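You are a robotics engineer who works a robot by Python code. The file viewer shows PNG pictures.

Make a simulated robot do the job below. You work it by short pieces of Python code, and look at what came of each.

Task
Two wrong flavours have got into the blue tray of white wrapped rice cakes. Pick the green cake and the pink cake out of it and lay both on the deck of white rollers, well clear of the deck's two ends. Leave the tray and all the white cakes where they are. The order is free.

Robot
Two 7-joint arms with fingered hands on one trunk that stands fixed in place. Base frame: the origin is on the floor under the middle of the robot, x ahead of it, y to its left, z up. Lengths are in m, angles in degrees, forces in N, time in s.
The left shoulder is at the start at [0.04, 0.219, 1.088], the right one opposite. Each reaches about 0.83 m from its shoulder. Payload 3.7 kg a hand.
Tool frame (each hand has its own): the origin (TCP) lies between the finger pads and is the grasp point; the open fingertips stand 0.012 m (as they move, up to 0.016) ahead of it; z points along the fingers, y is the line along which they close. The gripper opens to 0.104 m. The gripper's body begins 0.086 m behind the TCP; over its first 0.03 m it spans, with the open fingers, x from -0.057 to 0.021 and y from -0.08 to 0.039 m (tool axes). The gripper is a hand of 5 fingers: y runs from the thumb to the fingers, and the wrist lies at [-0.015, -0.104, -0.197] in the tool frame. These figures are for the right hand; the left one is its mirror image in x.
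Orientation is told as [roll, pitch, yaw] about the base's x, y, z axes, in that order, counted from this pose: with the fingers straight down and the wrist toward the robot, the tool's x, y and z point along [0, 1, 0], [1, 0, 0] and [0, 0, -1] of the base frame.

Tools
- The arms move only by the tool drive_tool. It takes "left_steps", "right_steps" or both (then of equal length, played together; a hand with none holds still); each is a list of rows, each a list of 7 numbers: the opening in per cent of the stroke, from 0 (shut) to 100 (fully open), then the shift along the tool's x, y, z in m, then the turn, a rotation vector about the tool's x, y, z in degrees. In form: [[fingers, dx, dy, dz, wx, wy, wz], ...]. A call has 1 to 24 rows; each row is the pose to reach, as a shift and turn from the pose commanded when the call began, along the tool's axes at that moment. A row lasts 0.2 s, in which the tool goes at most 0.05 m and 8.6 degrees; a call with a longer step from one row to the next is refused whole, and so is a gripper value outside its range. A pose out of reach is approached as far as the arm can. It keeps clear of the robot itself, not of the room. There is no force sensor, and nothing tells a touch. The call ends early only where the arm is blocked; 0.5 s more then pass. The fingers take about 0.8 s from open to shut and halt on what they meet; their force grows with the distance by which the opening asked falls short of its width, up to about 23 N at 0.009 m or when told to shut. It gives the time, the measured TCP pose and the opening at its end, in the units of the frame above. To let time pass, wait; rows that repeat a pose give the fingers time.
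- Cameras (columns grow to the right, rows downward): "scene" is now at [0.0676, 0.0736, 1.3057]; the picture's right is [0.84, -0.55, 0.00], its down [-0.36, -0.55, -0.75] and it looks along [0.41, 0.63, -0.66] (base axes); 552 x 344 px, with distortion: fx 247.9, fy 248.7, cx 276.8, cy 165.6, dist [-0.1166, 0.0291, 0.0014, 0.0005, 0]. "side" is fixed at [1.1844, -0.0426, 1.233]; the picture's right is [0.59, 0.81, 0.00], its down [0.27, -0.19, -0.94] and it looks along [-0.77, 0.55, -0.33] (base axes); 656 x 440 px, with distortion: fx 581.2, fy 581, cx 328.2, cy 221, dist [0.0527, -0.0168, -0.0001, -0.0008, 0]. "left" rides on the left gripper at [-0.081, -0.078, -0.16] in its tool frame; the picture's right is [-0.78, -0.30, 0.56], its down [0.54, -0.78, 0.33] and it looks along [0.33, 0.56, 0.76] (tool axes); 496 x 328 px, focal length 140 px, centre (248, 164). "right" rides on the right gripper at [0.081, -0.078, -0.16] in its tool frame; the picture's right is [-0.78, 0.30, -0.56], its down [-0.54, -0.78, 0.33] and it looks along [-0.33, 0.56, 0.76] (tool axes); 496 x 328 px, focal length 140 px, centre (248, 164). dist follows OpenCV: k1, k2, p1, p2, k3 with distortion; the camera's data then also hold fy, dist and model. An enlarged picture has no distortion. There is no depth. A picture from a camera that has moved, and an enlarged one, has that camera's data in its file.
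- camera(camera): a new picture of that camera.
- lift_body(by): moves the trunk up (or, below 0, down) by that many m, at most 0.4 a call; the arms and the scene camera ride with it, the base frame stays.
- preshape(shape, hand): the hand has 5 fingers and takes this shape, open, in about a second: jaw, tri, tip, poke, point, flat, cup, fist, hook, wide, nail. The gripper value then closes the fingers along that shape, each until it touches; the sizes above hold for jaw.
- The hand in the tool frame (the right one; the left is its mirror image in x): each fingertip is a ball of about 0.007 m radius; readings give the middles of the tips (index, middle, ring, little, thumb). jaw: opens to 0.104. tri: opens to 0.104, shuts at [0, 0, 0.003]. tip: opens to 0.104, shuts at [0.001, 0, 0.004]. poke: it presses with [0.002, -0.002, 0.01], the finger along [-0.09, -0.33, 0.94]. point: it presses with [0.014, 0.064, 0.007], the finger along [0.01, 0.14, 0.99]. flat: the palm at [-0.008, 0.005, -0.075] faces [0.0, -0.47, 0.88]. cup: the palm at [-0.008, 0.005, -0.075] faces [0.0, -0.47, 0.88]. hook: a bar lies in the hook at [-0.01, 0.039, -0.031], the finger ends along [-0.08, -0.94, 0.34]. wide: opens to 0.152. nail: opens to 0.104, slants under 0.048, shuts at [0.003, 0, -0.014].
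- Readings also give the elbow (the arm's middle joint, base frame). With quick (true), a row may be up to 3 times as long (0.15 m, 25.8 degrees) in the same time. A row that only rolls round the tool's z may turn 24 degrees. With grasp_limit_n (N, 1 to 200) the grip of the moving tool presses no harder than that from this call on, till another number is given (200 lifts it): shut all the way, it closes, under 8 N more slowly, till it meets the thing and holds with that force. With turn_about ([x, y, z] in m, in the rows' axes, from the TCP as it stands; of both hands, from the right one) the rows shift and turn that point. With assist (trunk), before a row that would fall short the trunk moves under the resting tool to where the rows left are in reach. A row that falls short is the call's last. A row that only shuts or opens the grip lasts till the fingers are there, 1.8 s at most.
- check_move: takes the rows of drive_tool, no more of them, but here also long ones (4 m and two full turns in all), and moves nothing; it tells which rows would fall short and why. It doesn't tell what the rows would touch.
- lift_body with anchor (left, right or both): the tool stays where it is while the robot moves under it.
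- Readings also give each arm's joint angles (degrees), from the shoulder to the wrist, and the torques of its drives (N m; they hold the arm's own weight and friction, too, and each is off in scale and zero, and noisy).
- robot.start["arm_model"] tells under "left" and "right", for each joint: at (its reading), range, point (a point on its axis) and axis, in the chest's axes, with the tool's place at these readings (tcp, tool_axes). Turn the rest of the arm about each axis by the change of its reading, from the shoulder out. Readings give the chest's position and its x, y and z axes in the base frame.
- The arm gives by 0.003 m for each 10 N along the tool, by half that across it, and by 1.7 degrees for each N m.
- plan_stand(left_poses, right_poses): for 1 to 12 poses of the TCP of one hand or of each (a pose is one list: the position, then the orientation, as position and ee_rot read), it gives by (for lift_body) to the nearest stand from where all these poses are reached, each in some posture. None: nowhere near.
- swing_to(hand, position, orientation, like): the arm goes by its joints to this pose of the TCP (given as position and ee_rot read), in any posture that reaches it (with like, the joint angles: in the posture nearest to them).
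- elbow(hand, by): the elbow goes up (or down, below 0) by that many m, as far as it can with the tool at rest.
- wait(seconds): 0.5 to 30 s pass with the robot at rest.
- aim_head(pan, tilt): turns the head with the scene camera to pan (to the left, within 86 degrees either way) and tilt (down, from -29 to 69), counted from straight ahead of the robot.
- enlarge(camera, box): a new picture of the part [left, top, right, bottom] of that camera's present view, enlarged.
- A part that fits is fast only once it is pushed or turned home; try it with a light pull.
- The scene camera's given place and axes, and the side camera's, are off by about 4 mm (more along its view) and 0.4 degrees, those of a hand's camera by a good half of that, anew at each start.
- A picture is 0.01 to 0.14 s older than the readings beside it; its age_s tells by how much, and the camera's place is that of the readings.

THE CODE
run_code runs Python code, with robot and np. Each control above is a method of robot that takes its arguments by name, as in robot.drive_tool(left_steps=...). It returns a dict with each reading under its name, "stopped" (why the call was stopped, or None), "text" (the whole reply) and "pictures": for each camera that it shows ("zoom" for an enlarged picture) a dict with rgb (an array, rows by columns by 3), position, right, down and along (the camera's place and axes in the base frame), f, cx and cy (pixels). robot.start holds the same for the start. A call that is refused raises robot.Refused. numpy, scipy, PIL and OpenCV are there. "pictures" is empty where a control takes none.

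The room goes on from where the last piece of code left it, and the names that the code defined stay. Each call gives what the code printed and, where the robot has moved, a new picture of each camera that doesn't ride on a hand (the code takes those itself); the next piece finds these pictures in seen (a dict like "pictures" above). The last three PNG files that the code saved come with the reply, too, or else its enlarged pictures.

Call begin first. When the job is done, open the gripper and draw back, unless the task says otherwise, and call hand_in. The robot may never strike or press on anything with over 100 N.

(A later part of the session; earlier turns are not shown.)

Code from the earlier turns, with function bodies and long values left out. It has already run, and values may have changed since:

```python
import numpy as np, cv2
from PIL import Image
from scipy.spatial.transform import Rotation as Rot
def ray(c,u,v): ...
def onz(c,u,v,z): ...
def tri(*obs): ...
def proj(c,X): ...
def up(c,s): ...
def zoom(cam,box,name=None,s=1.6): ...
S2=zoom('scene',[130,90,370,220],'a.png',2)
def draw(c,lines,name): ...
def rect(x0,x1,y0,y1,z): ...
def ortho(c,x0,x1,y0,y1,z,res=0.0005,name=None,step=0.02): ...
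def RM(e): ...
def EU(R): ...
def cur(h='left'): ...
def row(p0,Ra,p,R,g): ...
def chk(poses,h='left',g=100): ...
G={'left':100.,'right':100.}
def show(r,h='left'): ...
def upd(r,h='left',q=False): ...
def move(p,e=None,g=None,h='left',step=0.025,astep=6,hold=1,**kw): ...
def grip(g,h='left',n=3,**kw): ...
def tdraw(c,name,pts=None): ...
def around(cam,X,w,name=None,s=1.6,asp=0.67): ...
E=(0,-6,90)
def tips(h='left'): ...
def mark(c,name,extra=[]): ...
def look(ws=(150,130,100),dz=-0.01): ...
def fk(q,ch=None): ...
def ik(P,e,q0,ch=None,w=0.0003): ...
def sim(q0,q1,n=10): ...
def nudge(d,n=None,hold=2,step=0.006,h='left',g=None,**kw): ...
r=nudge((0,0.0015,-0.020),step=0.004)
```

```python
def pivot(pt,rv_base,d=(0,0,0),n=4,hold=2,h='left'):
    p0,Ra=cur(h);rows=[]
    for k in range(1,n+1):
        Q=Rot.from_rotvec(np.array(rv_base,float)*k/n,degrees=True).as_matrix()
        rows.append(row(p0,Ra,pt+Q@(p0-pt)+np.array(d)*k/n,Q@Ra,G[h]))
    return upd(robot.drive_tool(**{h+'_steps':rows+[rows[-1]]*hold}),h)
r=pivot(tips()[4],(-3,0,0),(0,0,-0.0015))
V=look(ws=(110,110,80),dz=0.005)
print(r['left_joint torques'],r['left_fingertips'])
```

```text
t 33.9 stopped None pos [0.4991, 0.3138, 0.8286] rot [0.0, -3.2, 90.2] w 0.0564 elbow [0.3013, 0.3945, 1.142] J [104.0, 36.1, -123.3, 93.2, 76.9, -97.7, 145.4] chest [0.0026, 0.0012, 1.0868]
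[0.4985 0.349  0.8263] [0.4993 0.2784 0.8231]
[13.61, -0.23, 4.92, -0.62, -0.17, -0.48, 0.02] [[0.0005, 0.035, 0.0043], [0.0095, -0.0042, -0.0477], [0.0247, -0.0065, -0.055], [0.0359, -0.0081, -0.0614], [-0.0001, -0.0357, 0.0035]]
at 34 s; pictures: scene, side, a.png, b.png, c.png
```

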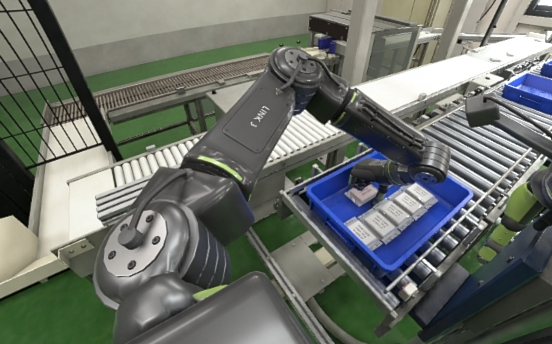

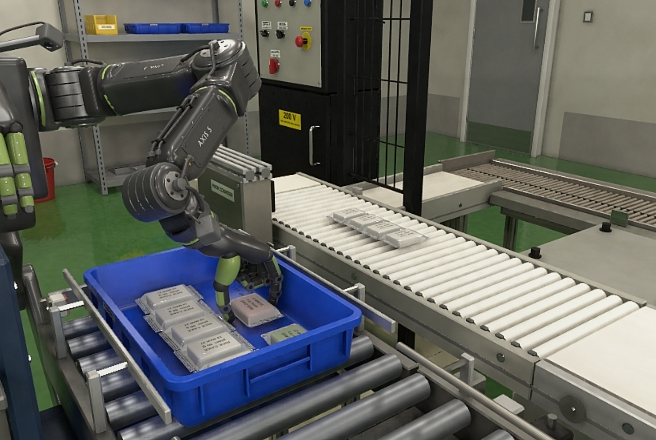

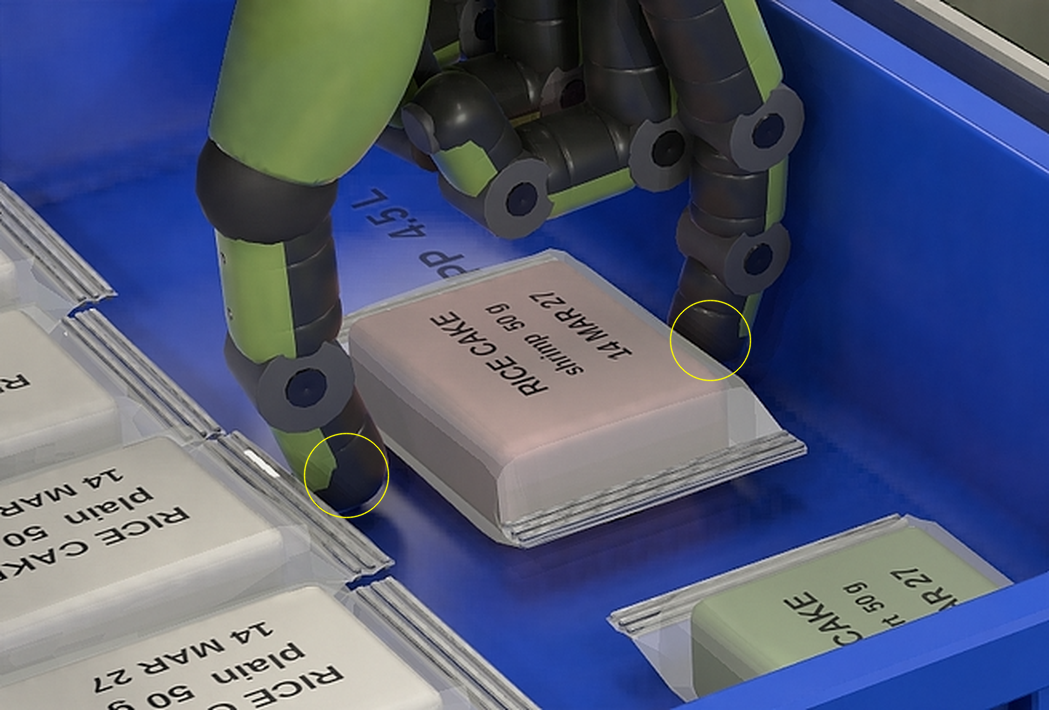

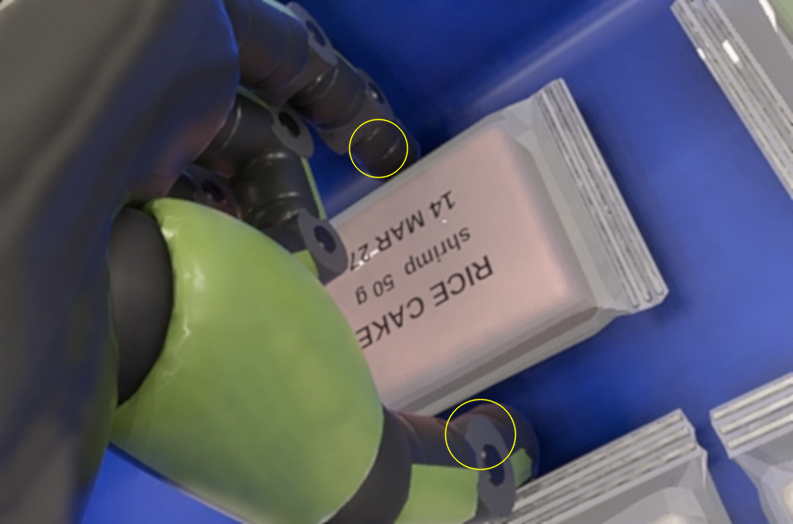

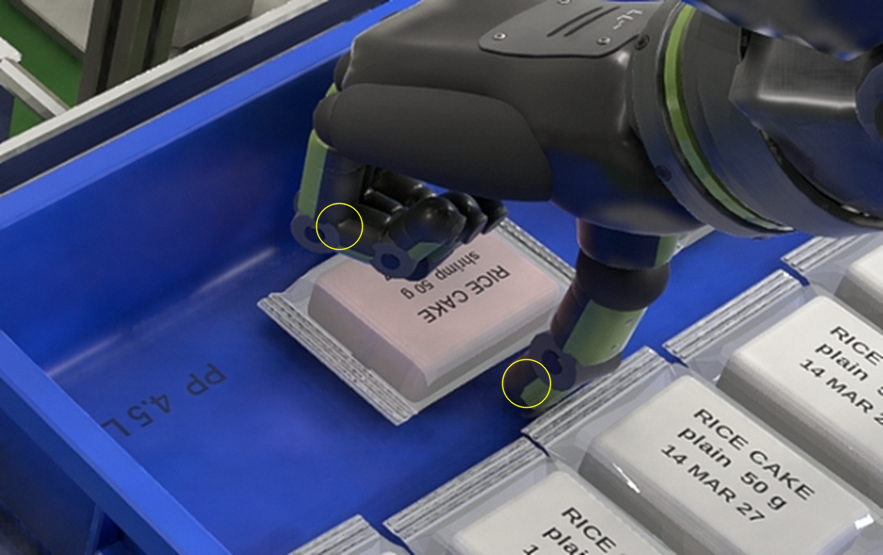

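```python
r=grip(0,n=2,grasp_limit_n=7)
print(r['left_fingertips'])
V=look(ws=(110,110,80),dz=0.005)
```

```text
t 35.2 stopped None pos [0.5005, 0.3125, 0.8276] rot [0.0, -2.9, 90.2] w 0.0486 elbow [0.3013, 0.3927, 1.1416] J [103.9, 36.1, -123.2, 93.1, 77.0, -97.5, 145.3] chest [0.0025, 0.001, 1.0868]
[[0.0003, 0.03, 0.0045], [0.0089, -0.0026, -0.0536], [0.0242, -0.0073, -0.0613], [0.0352, -0.0083, -0.0671], [-0.0001, -0.0342, 0.0032]]
[0.5001 0.3427 0.8246] [0.5007 0.2785 0.8227]
at 35 s; pictures: scene, side, a.png, b.png, c.png
```

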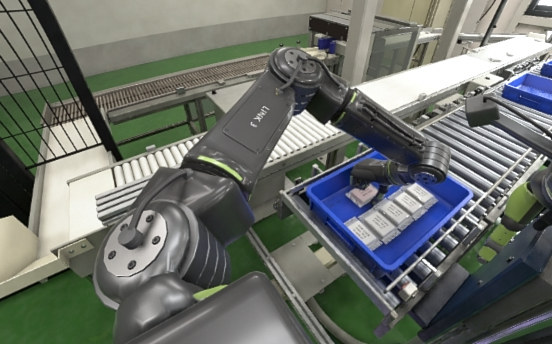

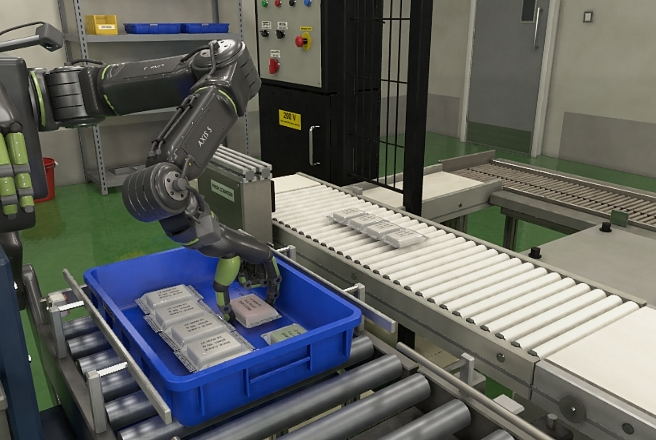

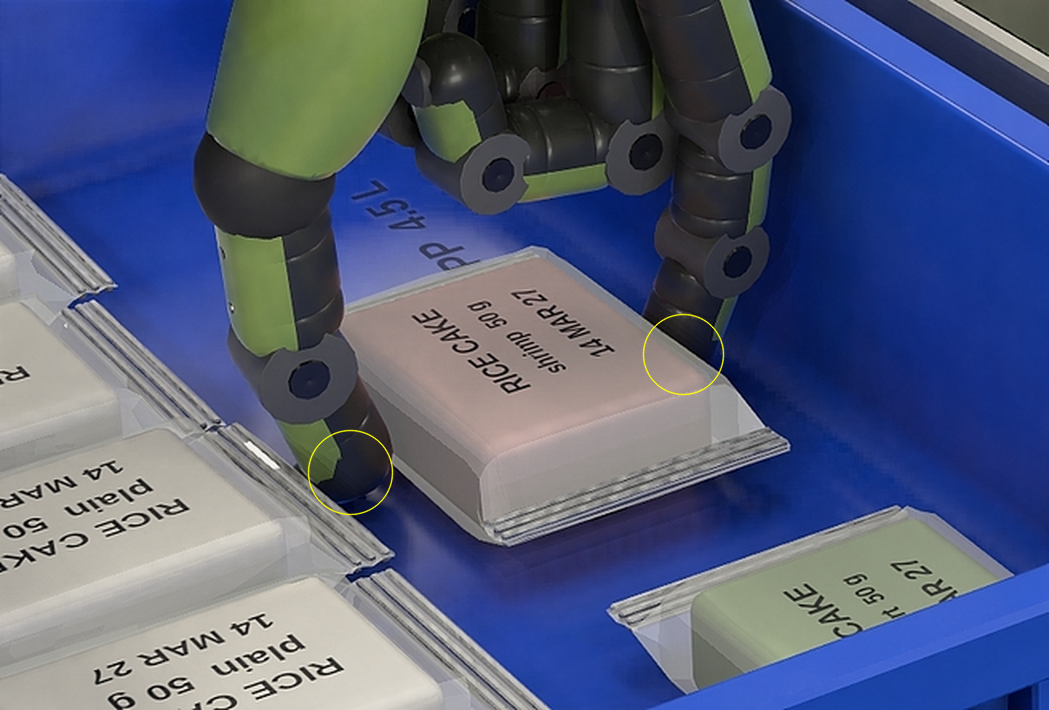

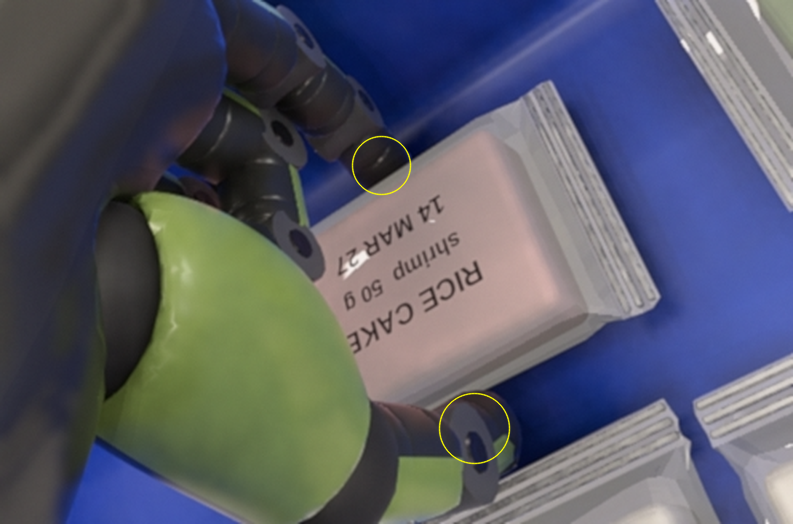

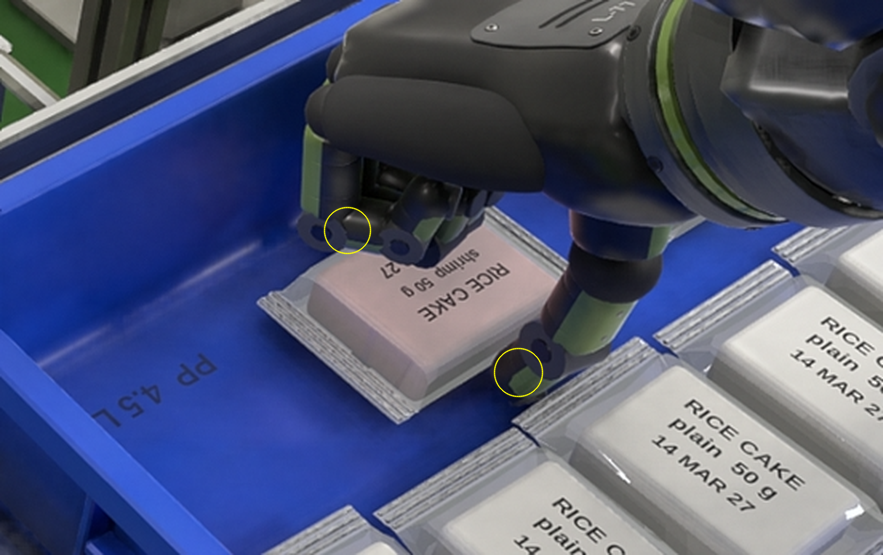

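```python
zg_pink=cur()[0][2]
r=nudge((0,0,0.02),step=0.004)
print(r['left_fingertips'])
V=look(ws=(110,110,80),dz=-0.002)
```

```text
t 36.9 stopped None pos [0.4987, 0.3135, 0.8467] rot [0.1, -3.1, 90.1] w 0.0486 elbow [0.2974, 0.3931, 1.1538] J [106.2, 36.4, -123.2, 93.7, 78.3, -98.8, 144.4] chest [0.0038, 0.0012, 1.0901]
[[-0.0002, 0.0309, 0.0045], [0.0095, -0.002, -0.0595], [0.025, -0.0053, -0.0648], [0.0369, -0.0058, -0.0703], [-0.0001, -0.0342, 0.0032]]
[0.4988 0.3446 0.8439] [0.4989 0.2795 0.8417]
at 37 s; pictures: scene, side, a.png, b.png, c.png
```

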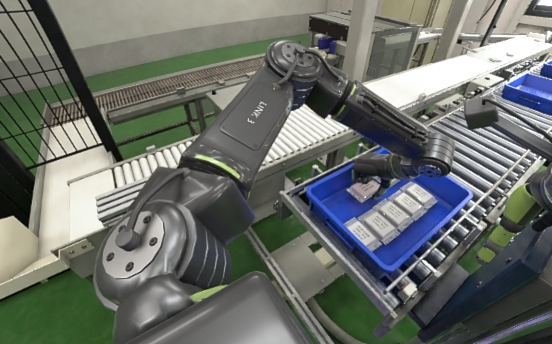

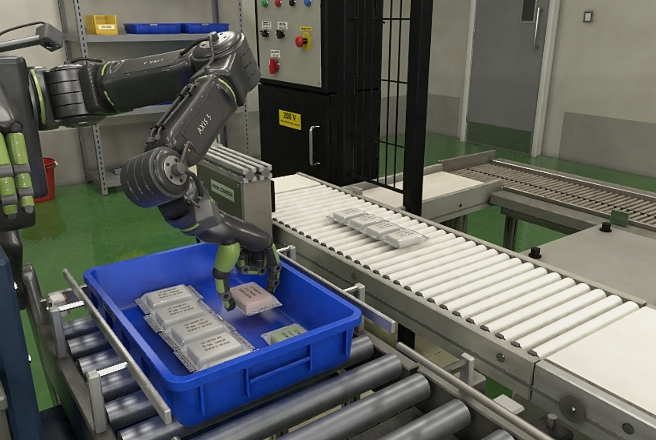

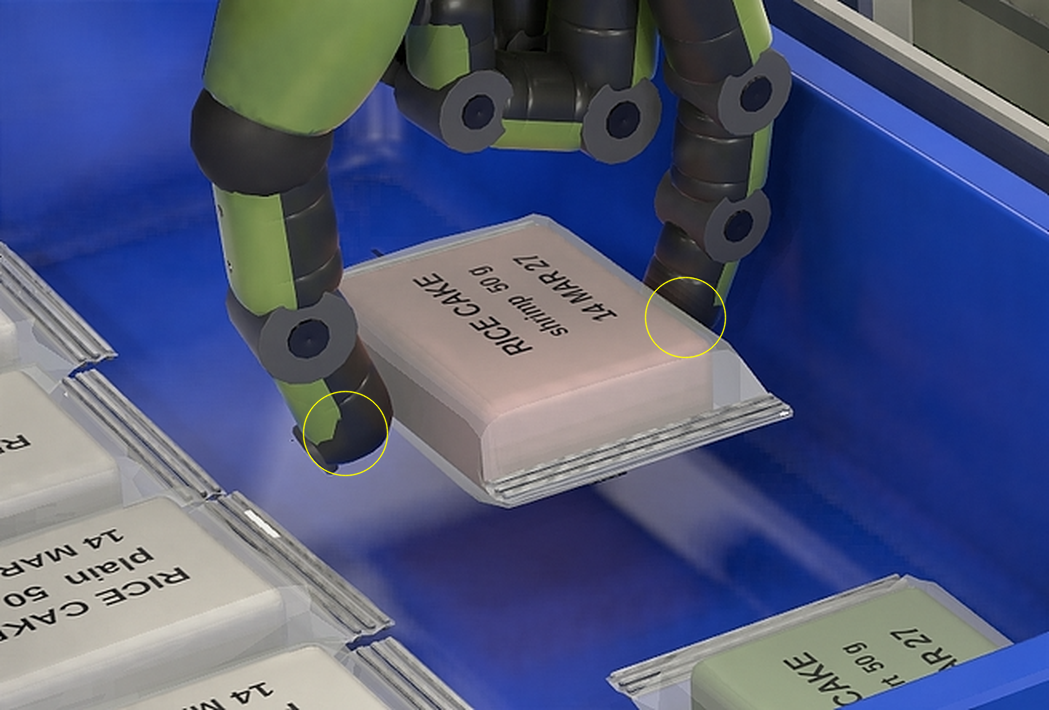

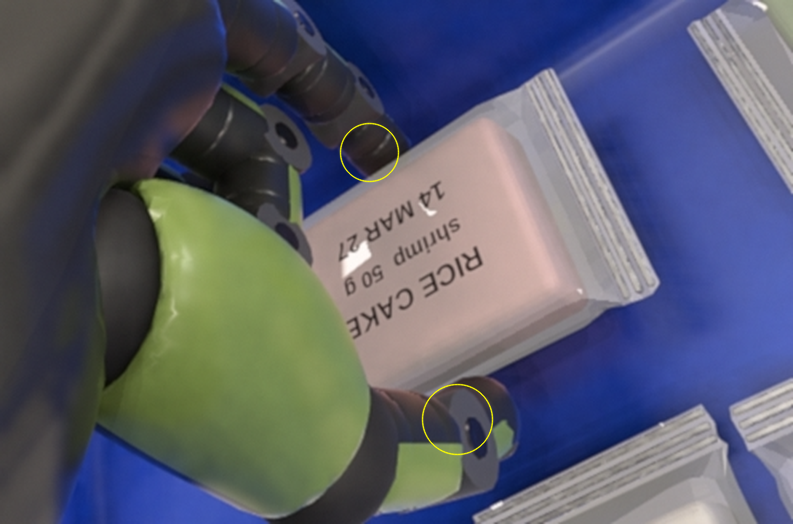

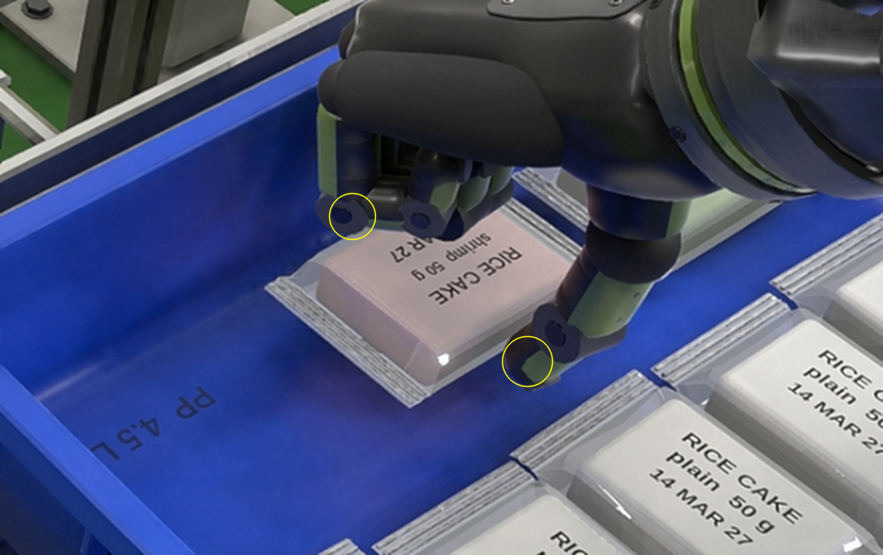

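```python
E3=(0,-3,90)
r=nudge((0,-0.004,0.10),step=0.01,hold=1)
chk([((0.495,0.755,0.95),E3),((0.495,0.755,0.808),E3)],g=0)
r=move((0.495,0.60,0.945),E3,step=0.02)
Dk1=around('left',(0.50,0.70,0.80),150,'a.png')
r=move((0.495,0.755,0.90),E3,step=0.015)
Dk2=around('left',(0.50,0.70,0.80),200,'b.png')
Dk3=around('side',(0.47,0.72,0.83),220,'c.png')
```

```text
t 39.5 stopped None pos [0.5013, 0.3088, 0.9454] rot [0.1, -3.1, 90.1] w 0.0486 elbow [0.281, 0.3957, 1.1988] J [116.7, 37.0, -119.3, 93.4, 84.3, -107.6, 137.6] chest [0.0016, 0.0003, 1.0863]
every row is in reach
left fingertips at the last pose, as now bent (base frame): [[0.494, 0.787, 0.808], [0.485, 0.751, 0.869], [0.469, 0.748, 0.875], [0.457, 0.746, 0.88], [0.494, 0.722, 0.805]]
t 43.2 stopped None pos [0.4935, 0.6017, 0.9473] rot [0.1, -3.1, 90.1] w 0.0482 elbow [0.183, 0.4963, 1.1487] J [115.8, 63.6, -119.8, 73.0, 62.5, -92.0, 96.6] chest [0.0022, 0.0023, 1.0912]
t 46.8 stopped None pos [0.496, 0.7537, 0.8995] rot [0.2, -3.0, 89.8] w 0.0483 elbow [0.2395, 0.465, 1.1084] J [96.3, 54.3, -112.7, 23.8, 71.1, -67.0, 66.8] chest [0.0014, 0.0028, 1.0918]
at 47 s; pictures: scene, side, a.png, b.png, c.png
```

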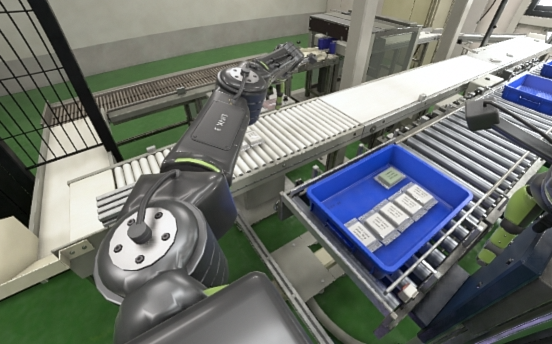

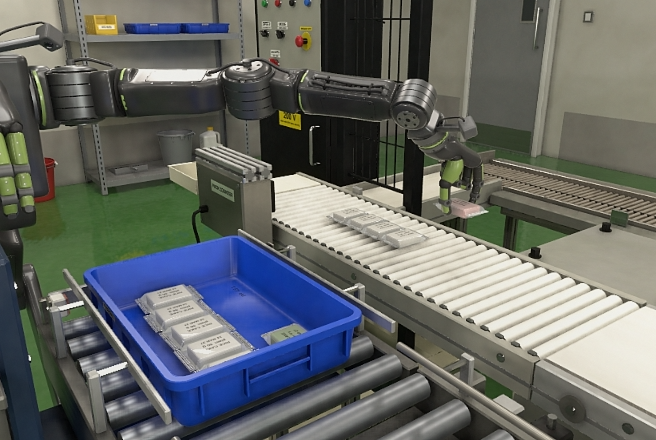

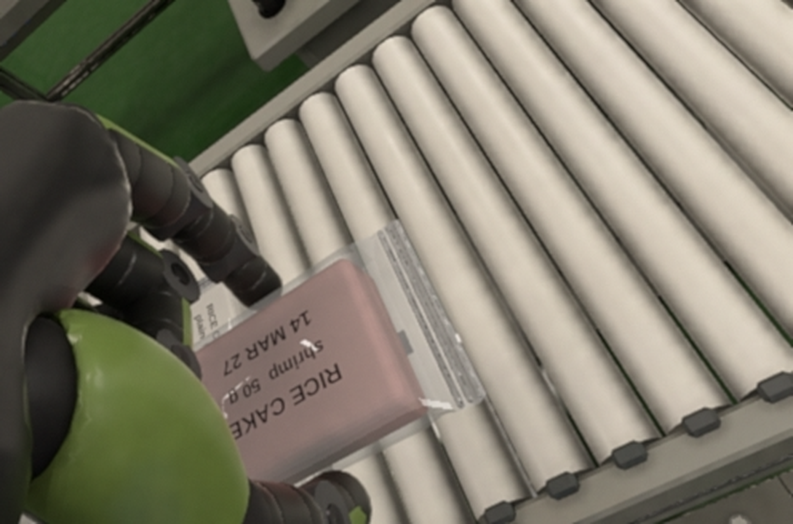

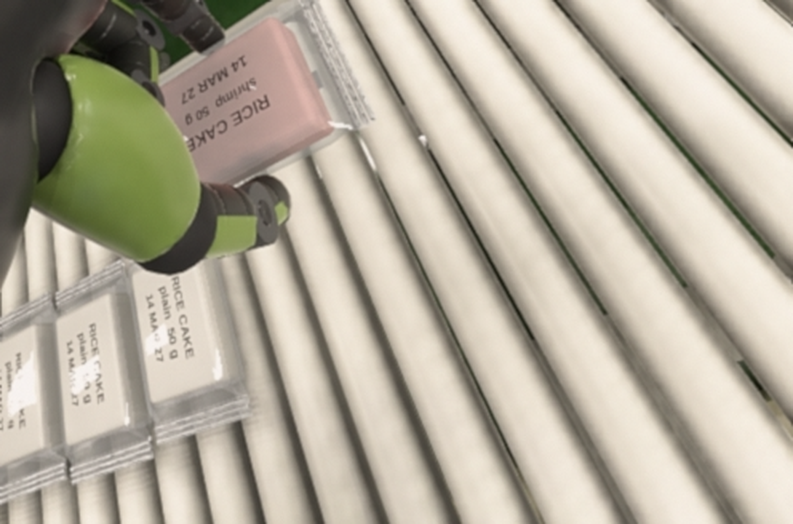

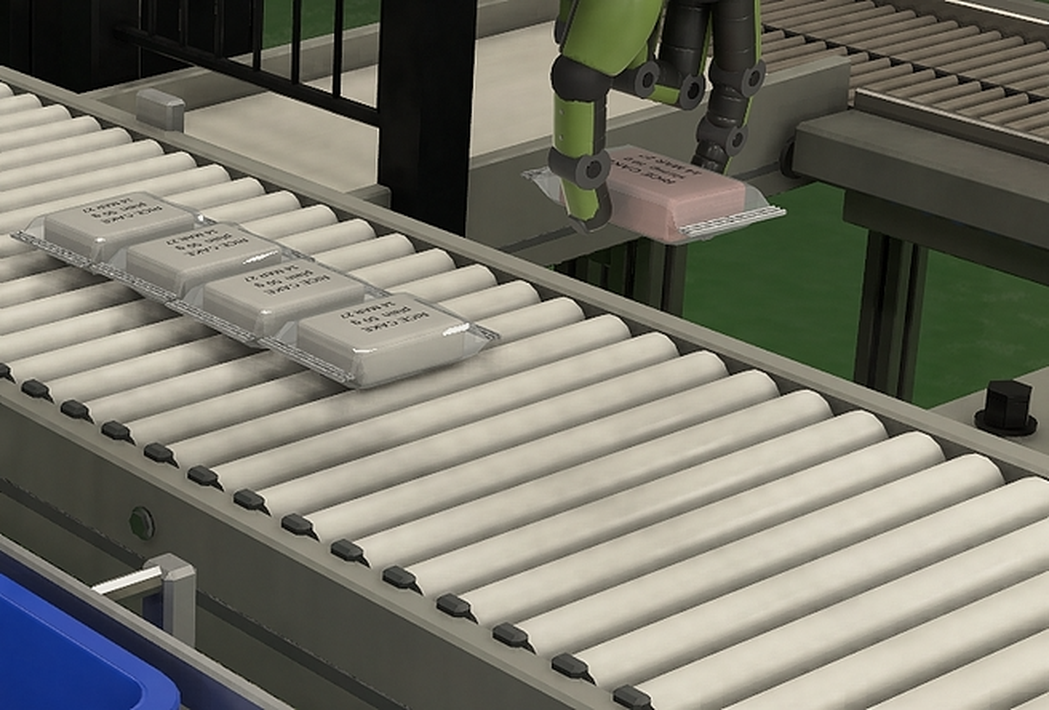

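```python
print(tri((Dk2,250,412),(Dk3,353,382),(S2,632,288)),tri((Dk2,250,412),(Dk3,353,382)),tri((Dk2,250,412),(S2,632,288)))
print('R',tri((Dk2,176,277),(Dk3,400,333)),'E',tri((Dk2,188,355),(Dk3,363,329)))
print('held C',tri((Dk2,374,119),(Dk3,684,234)),cur()[0])
a=ortho(Dk2,0.33,0.66,0.60,0.86,0.80,res=0.0006)
b=ortho(Dk1,0.33,0.66,0.60,0.86,0.80,res=0.0006)
Image.fromarray(np.hstack([a,b])).save('a.png')
# axle clips along the near rail
for u,v in ((497,512),(562,484),(629,453),(701,420),(777,386)): print(onz(Dk1,u,v,0.798).round(4))
for u,v in ((296,521),(346,547),(398,574),(452,602),(510,632),(568,662),(630,694)): print(onz(Dk3,u,v,0.802).round(4))
```

```text
(array([0.4172, 0.6726, 0.8124]), [0.0024, 0.0032, 0.0023]) (array([0.4219, 0.6706, 0.8169]), [0.0008, 0.0008]) (array([0.4159, 0.6713, 0.8108]), [0.0013, 0.0013])
R (array([0.3916, 0.7306, 0.8126]), [0.004, 0.004]) E (array([0.402 , 0.6962, 0.8265]), [0.0014, 0.0014])
held C (array([0.5413, 0.7222, 0.9018]), [0.0003, 0.0003]) [0.496  0.7537 0.8995]
[0.4915 0.5806 0.798 ]
[0.5194 0.5799 0.798 ]
[0.5467 0.5799 0.798 ]
[0.574  0.5798 0.798 ]
[0.6008 0.5795 0.798 ]
[0.4855 0.5865 0.802 ]
[0.5128 0.5864 0.802 ]
[0.5401 0.5863 0.802 ]
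[0.5672 0.5863 0.802 ]
[0.5951 0.5862 0.802 ]
[0.6217 0.5862 0.802 ]
[0.6489 0.5862 0.802 ]
at 47 s; pictures: a.png
```

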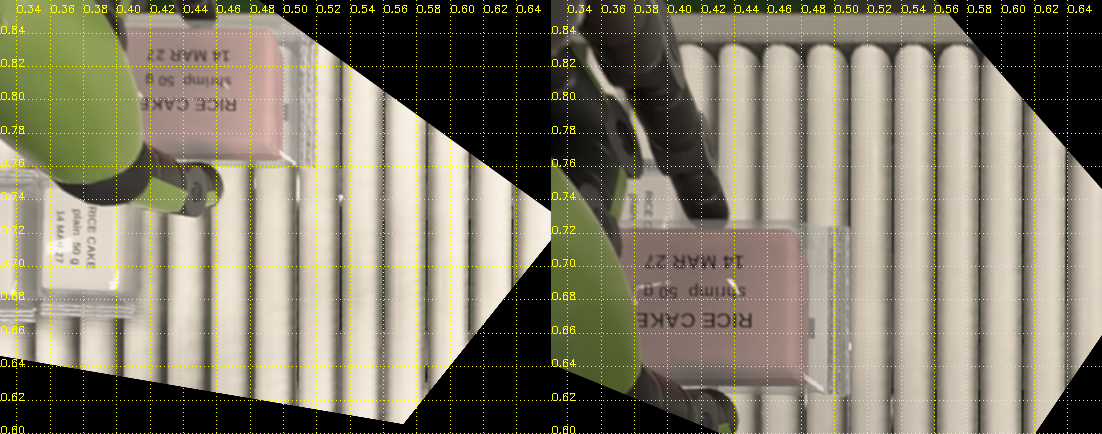

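```python
r=move((0.492,0.753,0.845),E3,step=0.01,hold=2)
r=nudge((0.492-cur()[0][0],0,0.822-cur()[0][2]),step=0.005)
V=look(ws=(110,130,100),dz=-0.002)
print(r['left_joint torques'])
```

```text
t 48.5 stopped None pos [0.4918, 0.7527, 0.8442] rot [-0.3, -2.7, 89.9] w 0.0483 elbow [0.2392, 0.4652, 1.0789] J [88.7, 54.8, -110.4, 24.4, 71.7, -62.3, 70.6] chest [0.0014, 0.0028, 1.0918]
t 50.0 stopped None pos [0.4926, 0.7548, 0.8223] rot [-0.2, -2.7, 89.9] w 0.0483 elbow [0.247, 0.4569, 1.0637] J [84.4, 52.6, -108.7, 19.8, 73.3, -59.8, 69.5] chest [0.0015, 0.0028, 1.0918]
[0.4925 0.7845 0.8206] [0.4927 0.7213 0.8177]
[13.61, 1.61, 1.98, -2.06, -0.65, 0.33, 0.1]
at 50 s; pictures: scene, side, a.png, b.png, c.png
```

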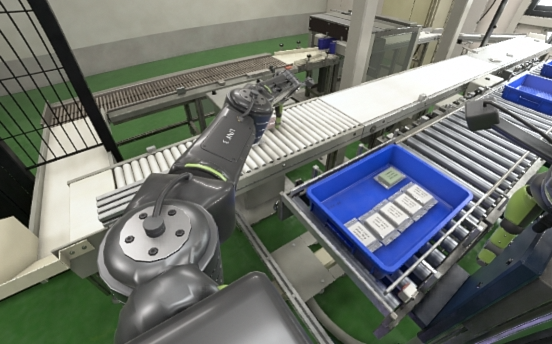

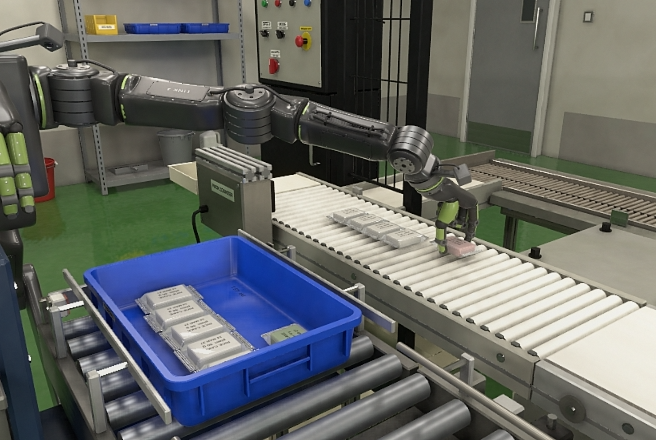

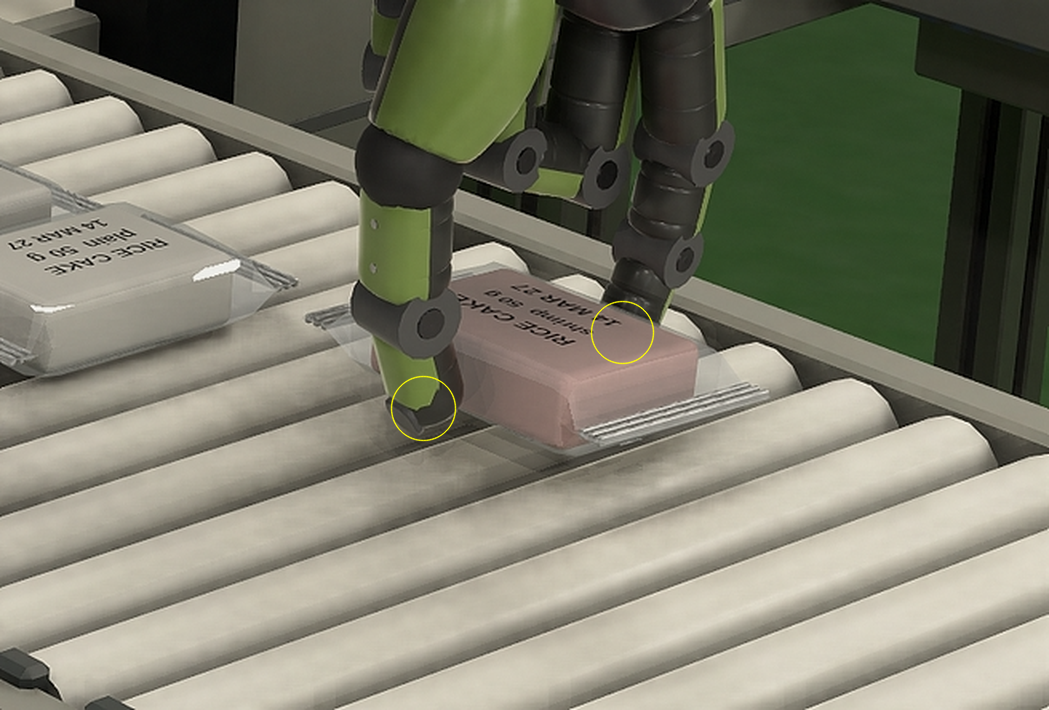

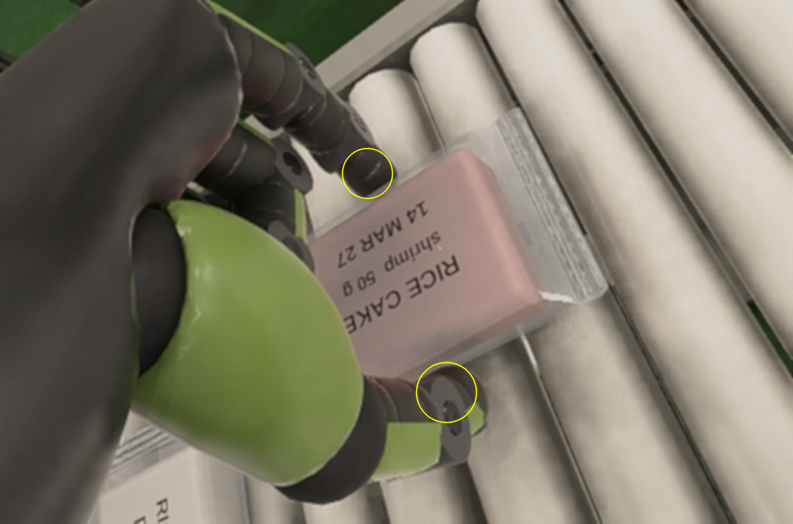

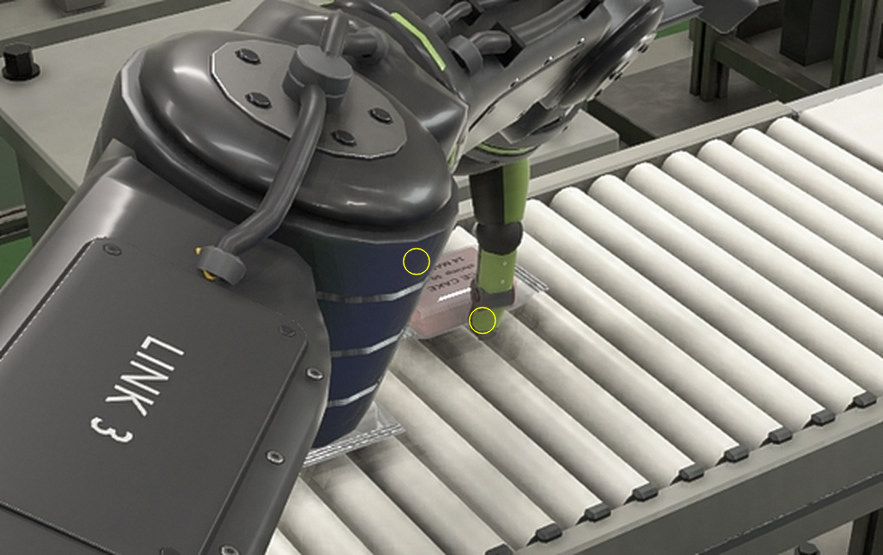

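```python
ims=[]
box=None
def snap():
    return zoom('side',[415,215,505,275],None,1.0)['rgb']
ims.append(snap())
for k in range(3):
    r=nudge((0,0,-0.003),n=2,hold=2)
    print(r['left_joint torques'],r['left_fingertips'][0],r['left_fingertips'][4])
    ims.append(snap())
Image.fromarray(np.vstack([np.hstack(ims[:2]),np.hstack(ims[2:])])).save('a.png')
```

```text
t 51.0 stopped None pos [0.4924, 0.7543, 0.8197] rot [-0.2, -2.7, 89.9] w 0.0483 elbow [0.2447, 0.4577, 1.061] J [83.9, 52.3, -108.5, 19.3, 73.4, -59.4, 69.4] chest [0.0015, 0.0027, 1.0918]
[13.63, 2.64, 1.84, -1.97, -0.66, 0.33, 0.11] [0.0002, 0.0296, 0.0031] [-0.0001, -0.0337, 0.003]
t 51.8 stopped None pos [0.493, 0.7532, 0.817] rot [-0.2, -2.7, 89.9] w 0.0483 elbow [0.2489, 0.4587, 1.0625] J [83.5, 52.1, -108.3, 19.1, 73.5, -59.2, 69.5] chest [0.0014, 0.0027, 1.0918]
[13.26, 2.46, 1.9, -1.98, -0.63, 0.3, 0.08] [0.0002, 0.0296, 0.0031] [-0.0001, -0.0337, 0.003]
t 52.7 stopped None pos [0.4938, 0.7537, 0.8146] rot [-0.3, -2.8, 89.9] w 0.0484 elbow [0.2484, 0.457, 1.058] J [82.7, 51.2, -107.9, 17.1, 74.0, -58.7, 68.5] chest [0.0013, 0.0023, 1.0919]
[11.96, 2.2, 1.62, -2.02, -0.41, 0.09, 0.06] [0.0006, 0.0306, 0.0042] [-0.0001, -0.0337, 0.003]
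at 53 s; pictures: scene, side, a.png
```

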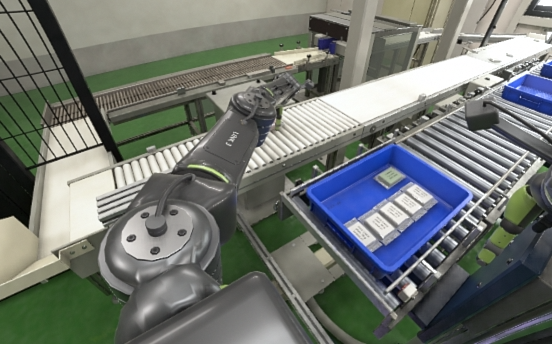

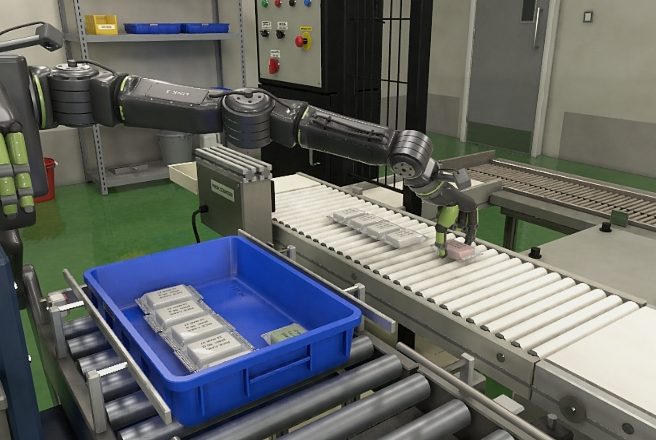

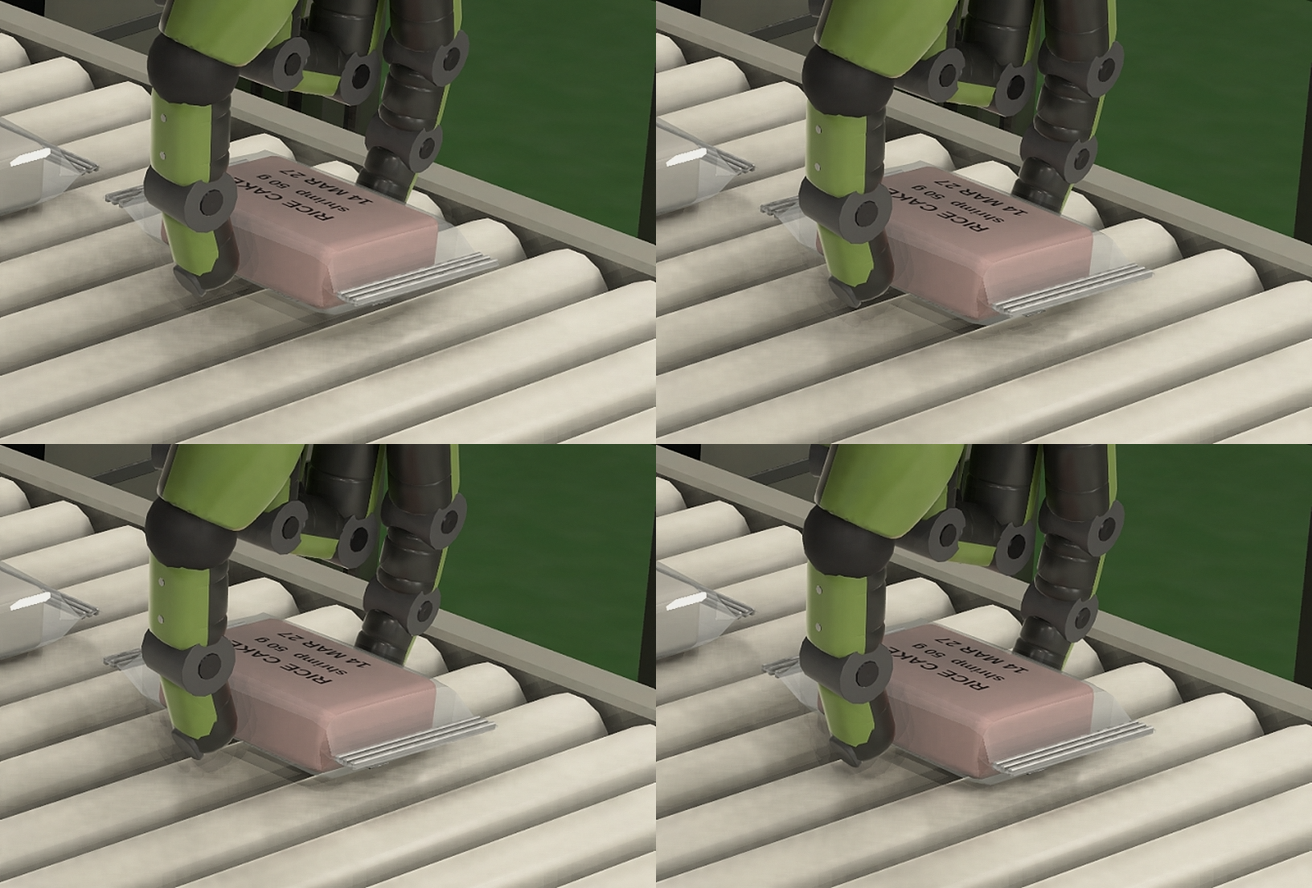

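```python
r=grip(64,n=3)
a=snap()
r=nudge((0,0,0.03),step=0.005,hold=0)
r=nudge((0,-0.03,0.10),step=0.02,hold=1)
b=snap()
Image.fromarray(np.hstack([a,b])).save('a.png')
c=around('left',(0.49,0.73,0.81),150,'b.png')
```

```text
t 54.3 stopped None pos [0.4927, 0.7535, 0.8127] rot [-0.2, -2.7, 89.9] w 0.0688 elbow [0.2484, 0.457, 1.058] J [82.7, 51.3, -107.8, 17.1, 74.1, -58.7, 68.5] chest [0.0014, 0.0027, 1.0918]
t 55.9 stopped None pos [0.4928, 0.7541, 0.8436] rot [-0.2, -2.7, 89.9] w 0.0688 elbow [0.2407, 0.4684, 1.082] J [89.8, 54.1, -115.7, 23.5, 76.2, -61.2, 70.4] chest [0.0014, 0.0026, 1.0918]
t 58.0 stopped None pos [0.4922, 0.7238, 0.941] rot [-0.2, -2.7, 89.9] w 0.0688 elbow [0.2065, 0.4861, 1.1369] J [107.5, 60.6, -115.6, 42.2, 65.2, -76.4, 74.4] chest [0.0012, 0.0027, 1.0918]
at 58 s; pictures: scene, side, a.png, b.png
```

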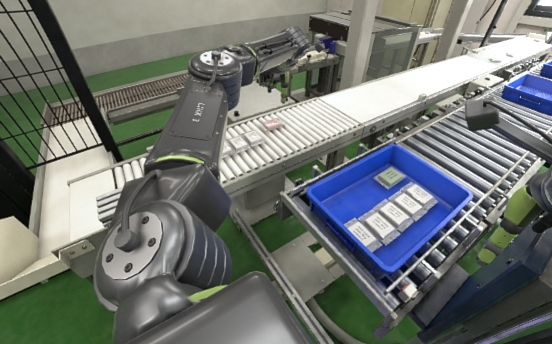

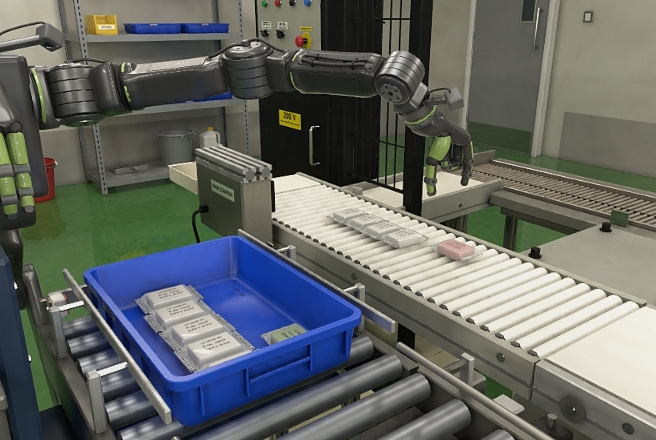

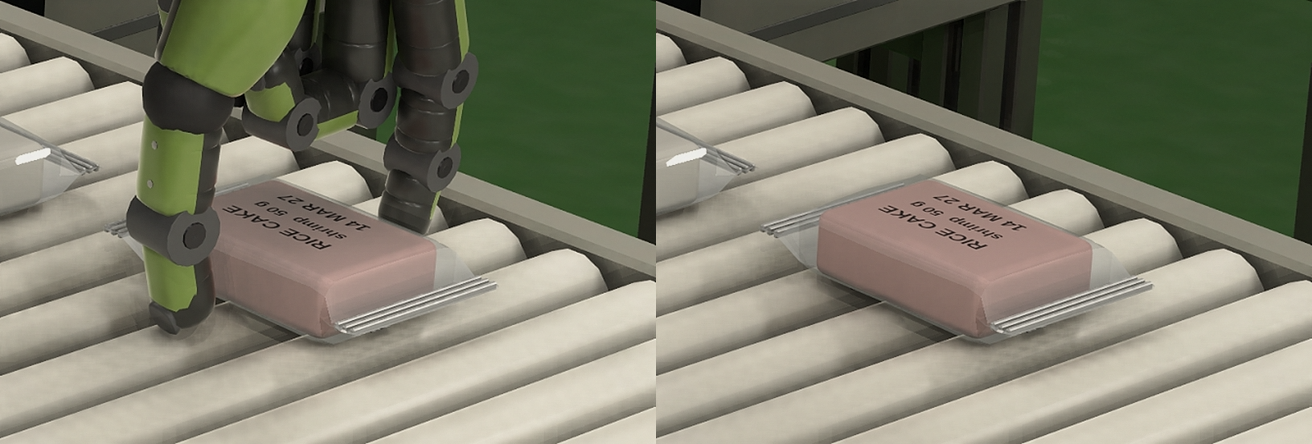

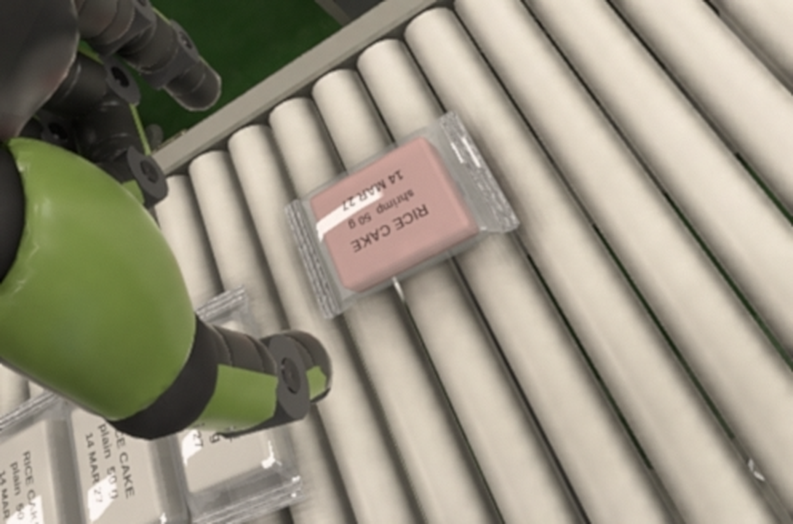

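```python
E5=(0,-5,90)
r=move((0.58,0.45,0.96),E5,g=53,step=0.025,hold=0)
r=move((0.614,0.312,0.94),E5,step=0.02,hold=2)
r=move((0.614,0.312,0.895),E5,step=0.01,hold=2)
print(r['left_fingertips'])
V=look(dz=-0.04)
_=ortho(V[1],0.55,0.70,0.25,0.38,0.824,res=0.00025,step=0.01,name='c.png')
```

```text
t 61.5 stopped None pos [0.5837, 0.4487, 0.9614] rot [0.1, -5.0, 90.3] w 0.0558 elbow [0.2837, 0.4071, 1.1667] J [108.6, 39.7, -114.4, 63.2, 68.5, -100.1, 107.9] chest [0.003, 0.0011, 1.092]
t 63.7 stopped None pos [0.6115, 0.312, 0.9393] rot [0.0, -5.2, 89.9] w 0.0558 elbow [0.3327, 0.3236, 1.1585] J [103.7, 22.7, -111.8, 57.6, 72.8, -104.9, 118.4] chest [0.0032, 0.0008, 1.0919]
t 65.4 stopped None pos [0.6136, 0.3124, 0.8952] rot [0.0, -5.3, 89.9] w 0.0558 elbow [0.3378, 0.3204, 1.1359] J [99.4, 21.9, -113.3, 56.3, 72.3, -101.0, 120.7] chest [0.0034, 0.0013, 1.0932]
[[-0.0003, 0.0353, 0.0038], [0.0093, -0.0033, -0.0475], [0.0251, -0.0073, -0.0547], [0.0362, -0.0085, -0.0615], [0.0001, -0.0355, 0.0027]]
[0.614  0.3479 0.8947] [0.6134 0.2773 0.8892]
at 65 s; pictures: scene, side, a.png, b.png, c.png
```

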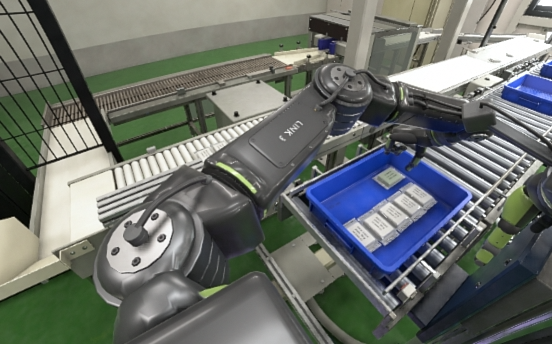

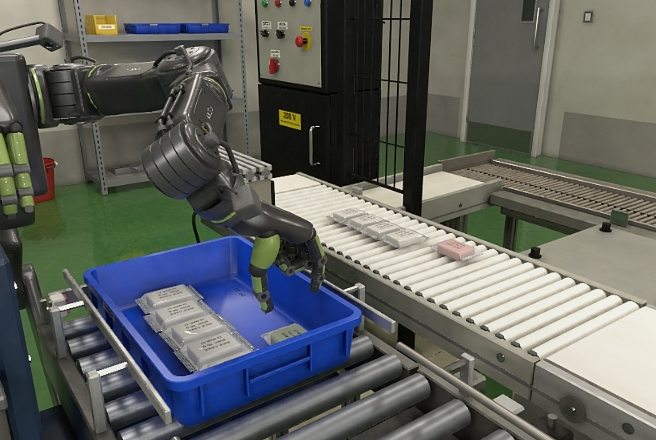

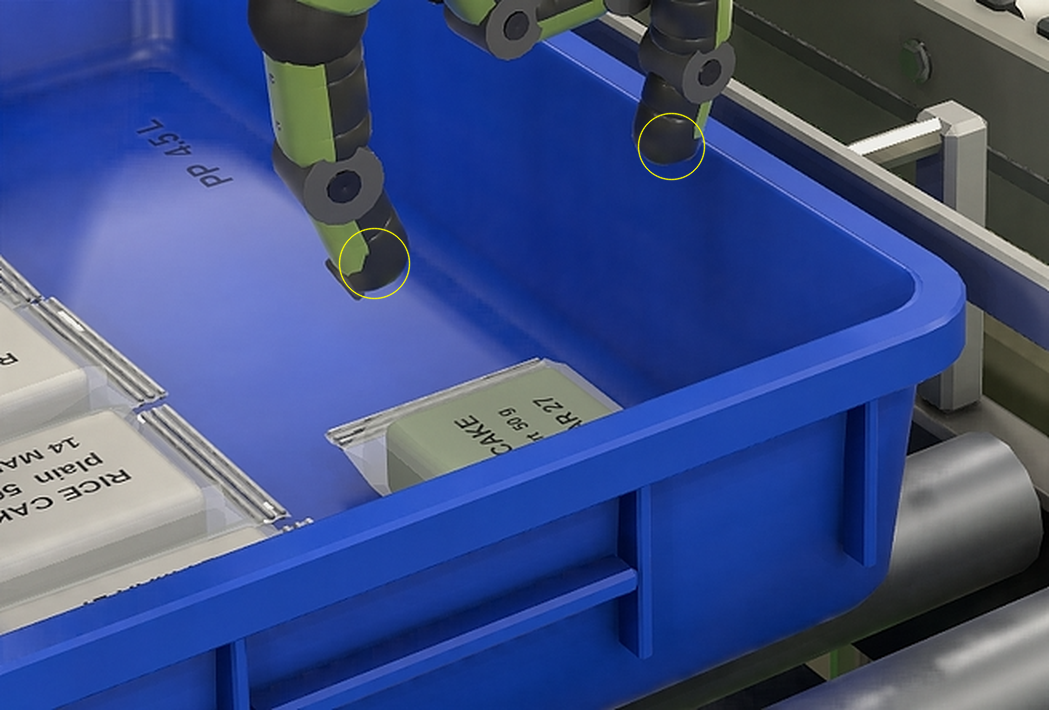

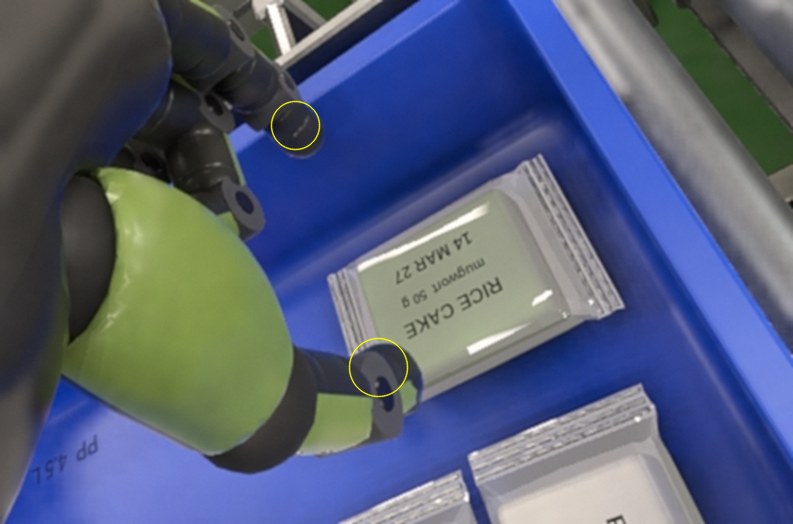

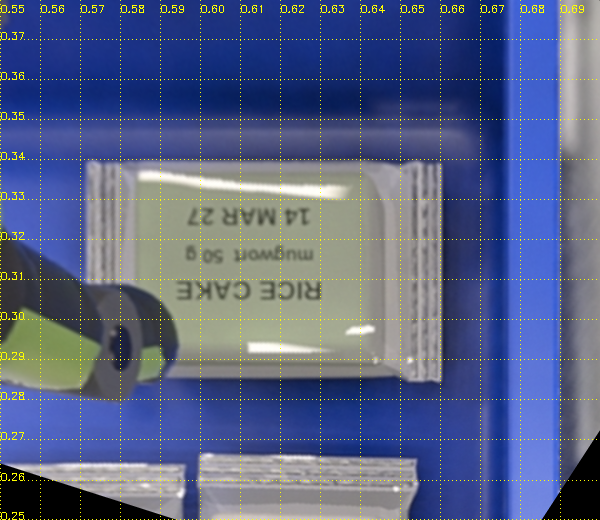

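```python
r=nudge((0.0005,-0.0003,-0.047))
V=look(ws=(120,120,90),dz=-0.005)
print(r['left_joint torques'])
```

```text
t 68.0 stopped None pos [0.6145, 0.3123, 0.8496] rot [0.0, -5.3, 89.9] w 0.0558 elbow [0.3396, 0.3186, 1.1119] J [94.4, 21.4, -113.2, 54.9, 70.2, -97.7, 122.9] chest [0.0034, 0.0013, 1.0932]
[0.6149 0.3478 0.8491] [0.6143 0.2772 0.8436]
[17.37, 0.92, 4.32, -1.12, -0.68, -0.35, 0.11]
at 68 s; pictures: scene, side, a.png, b.png, c.png
```

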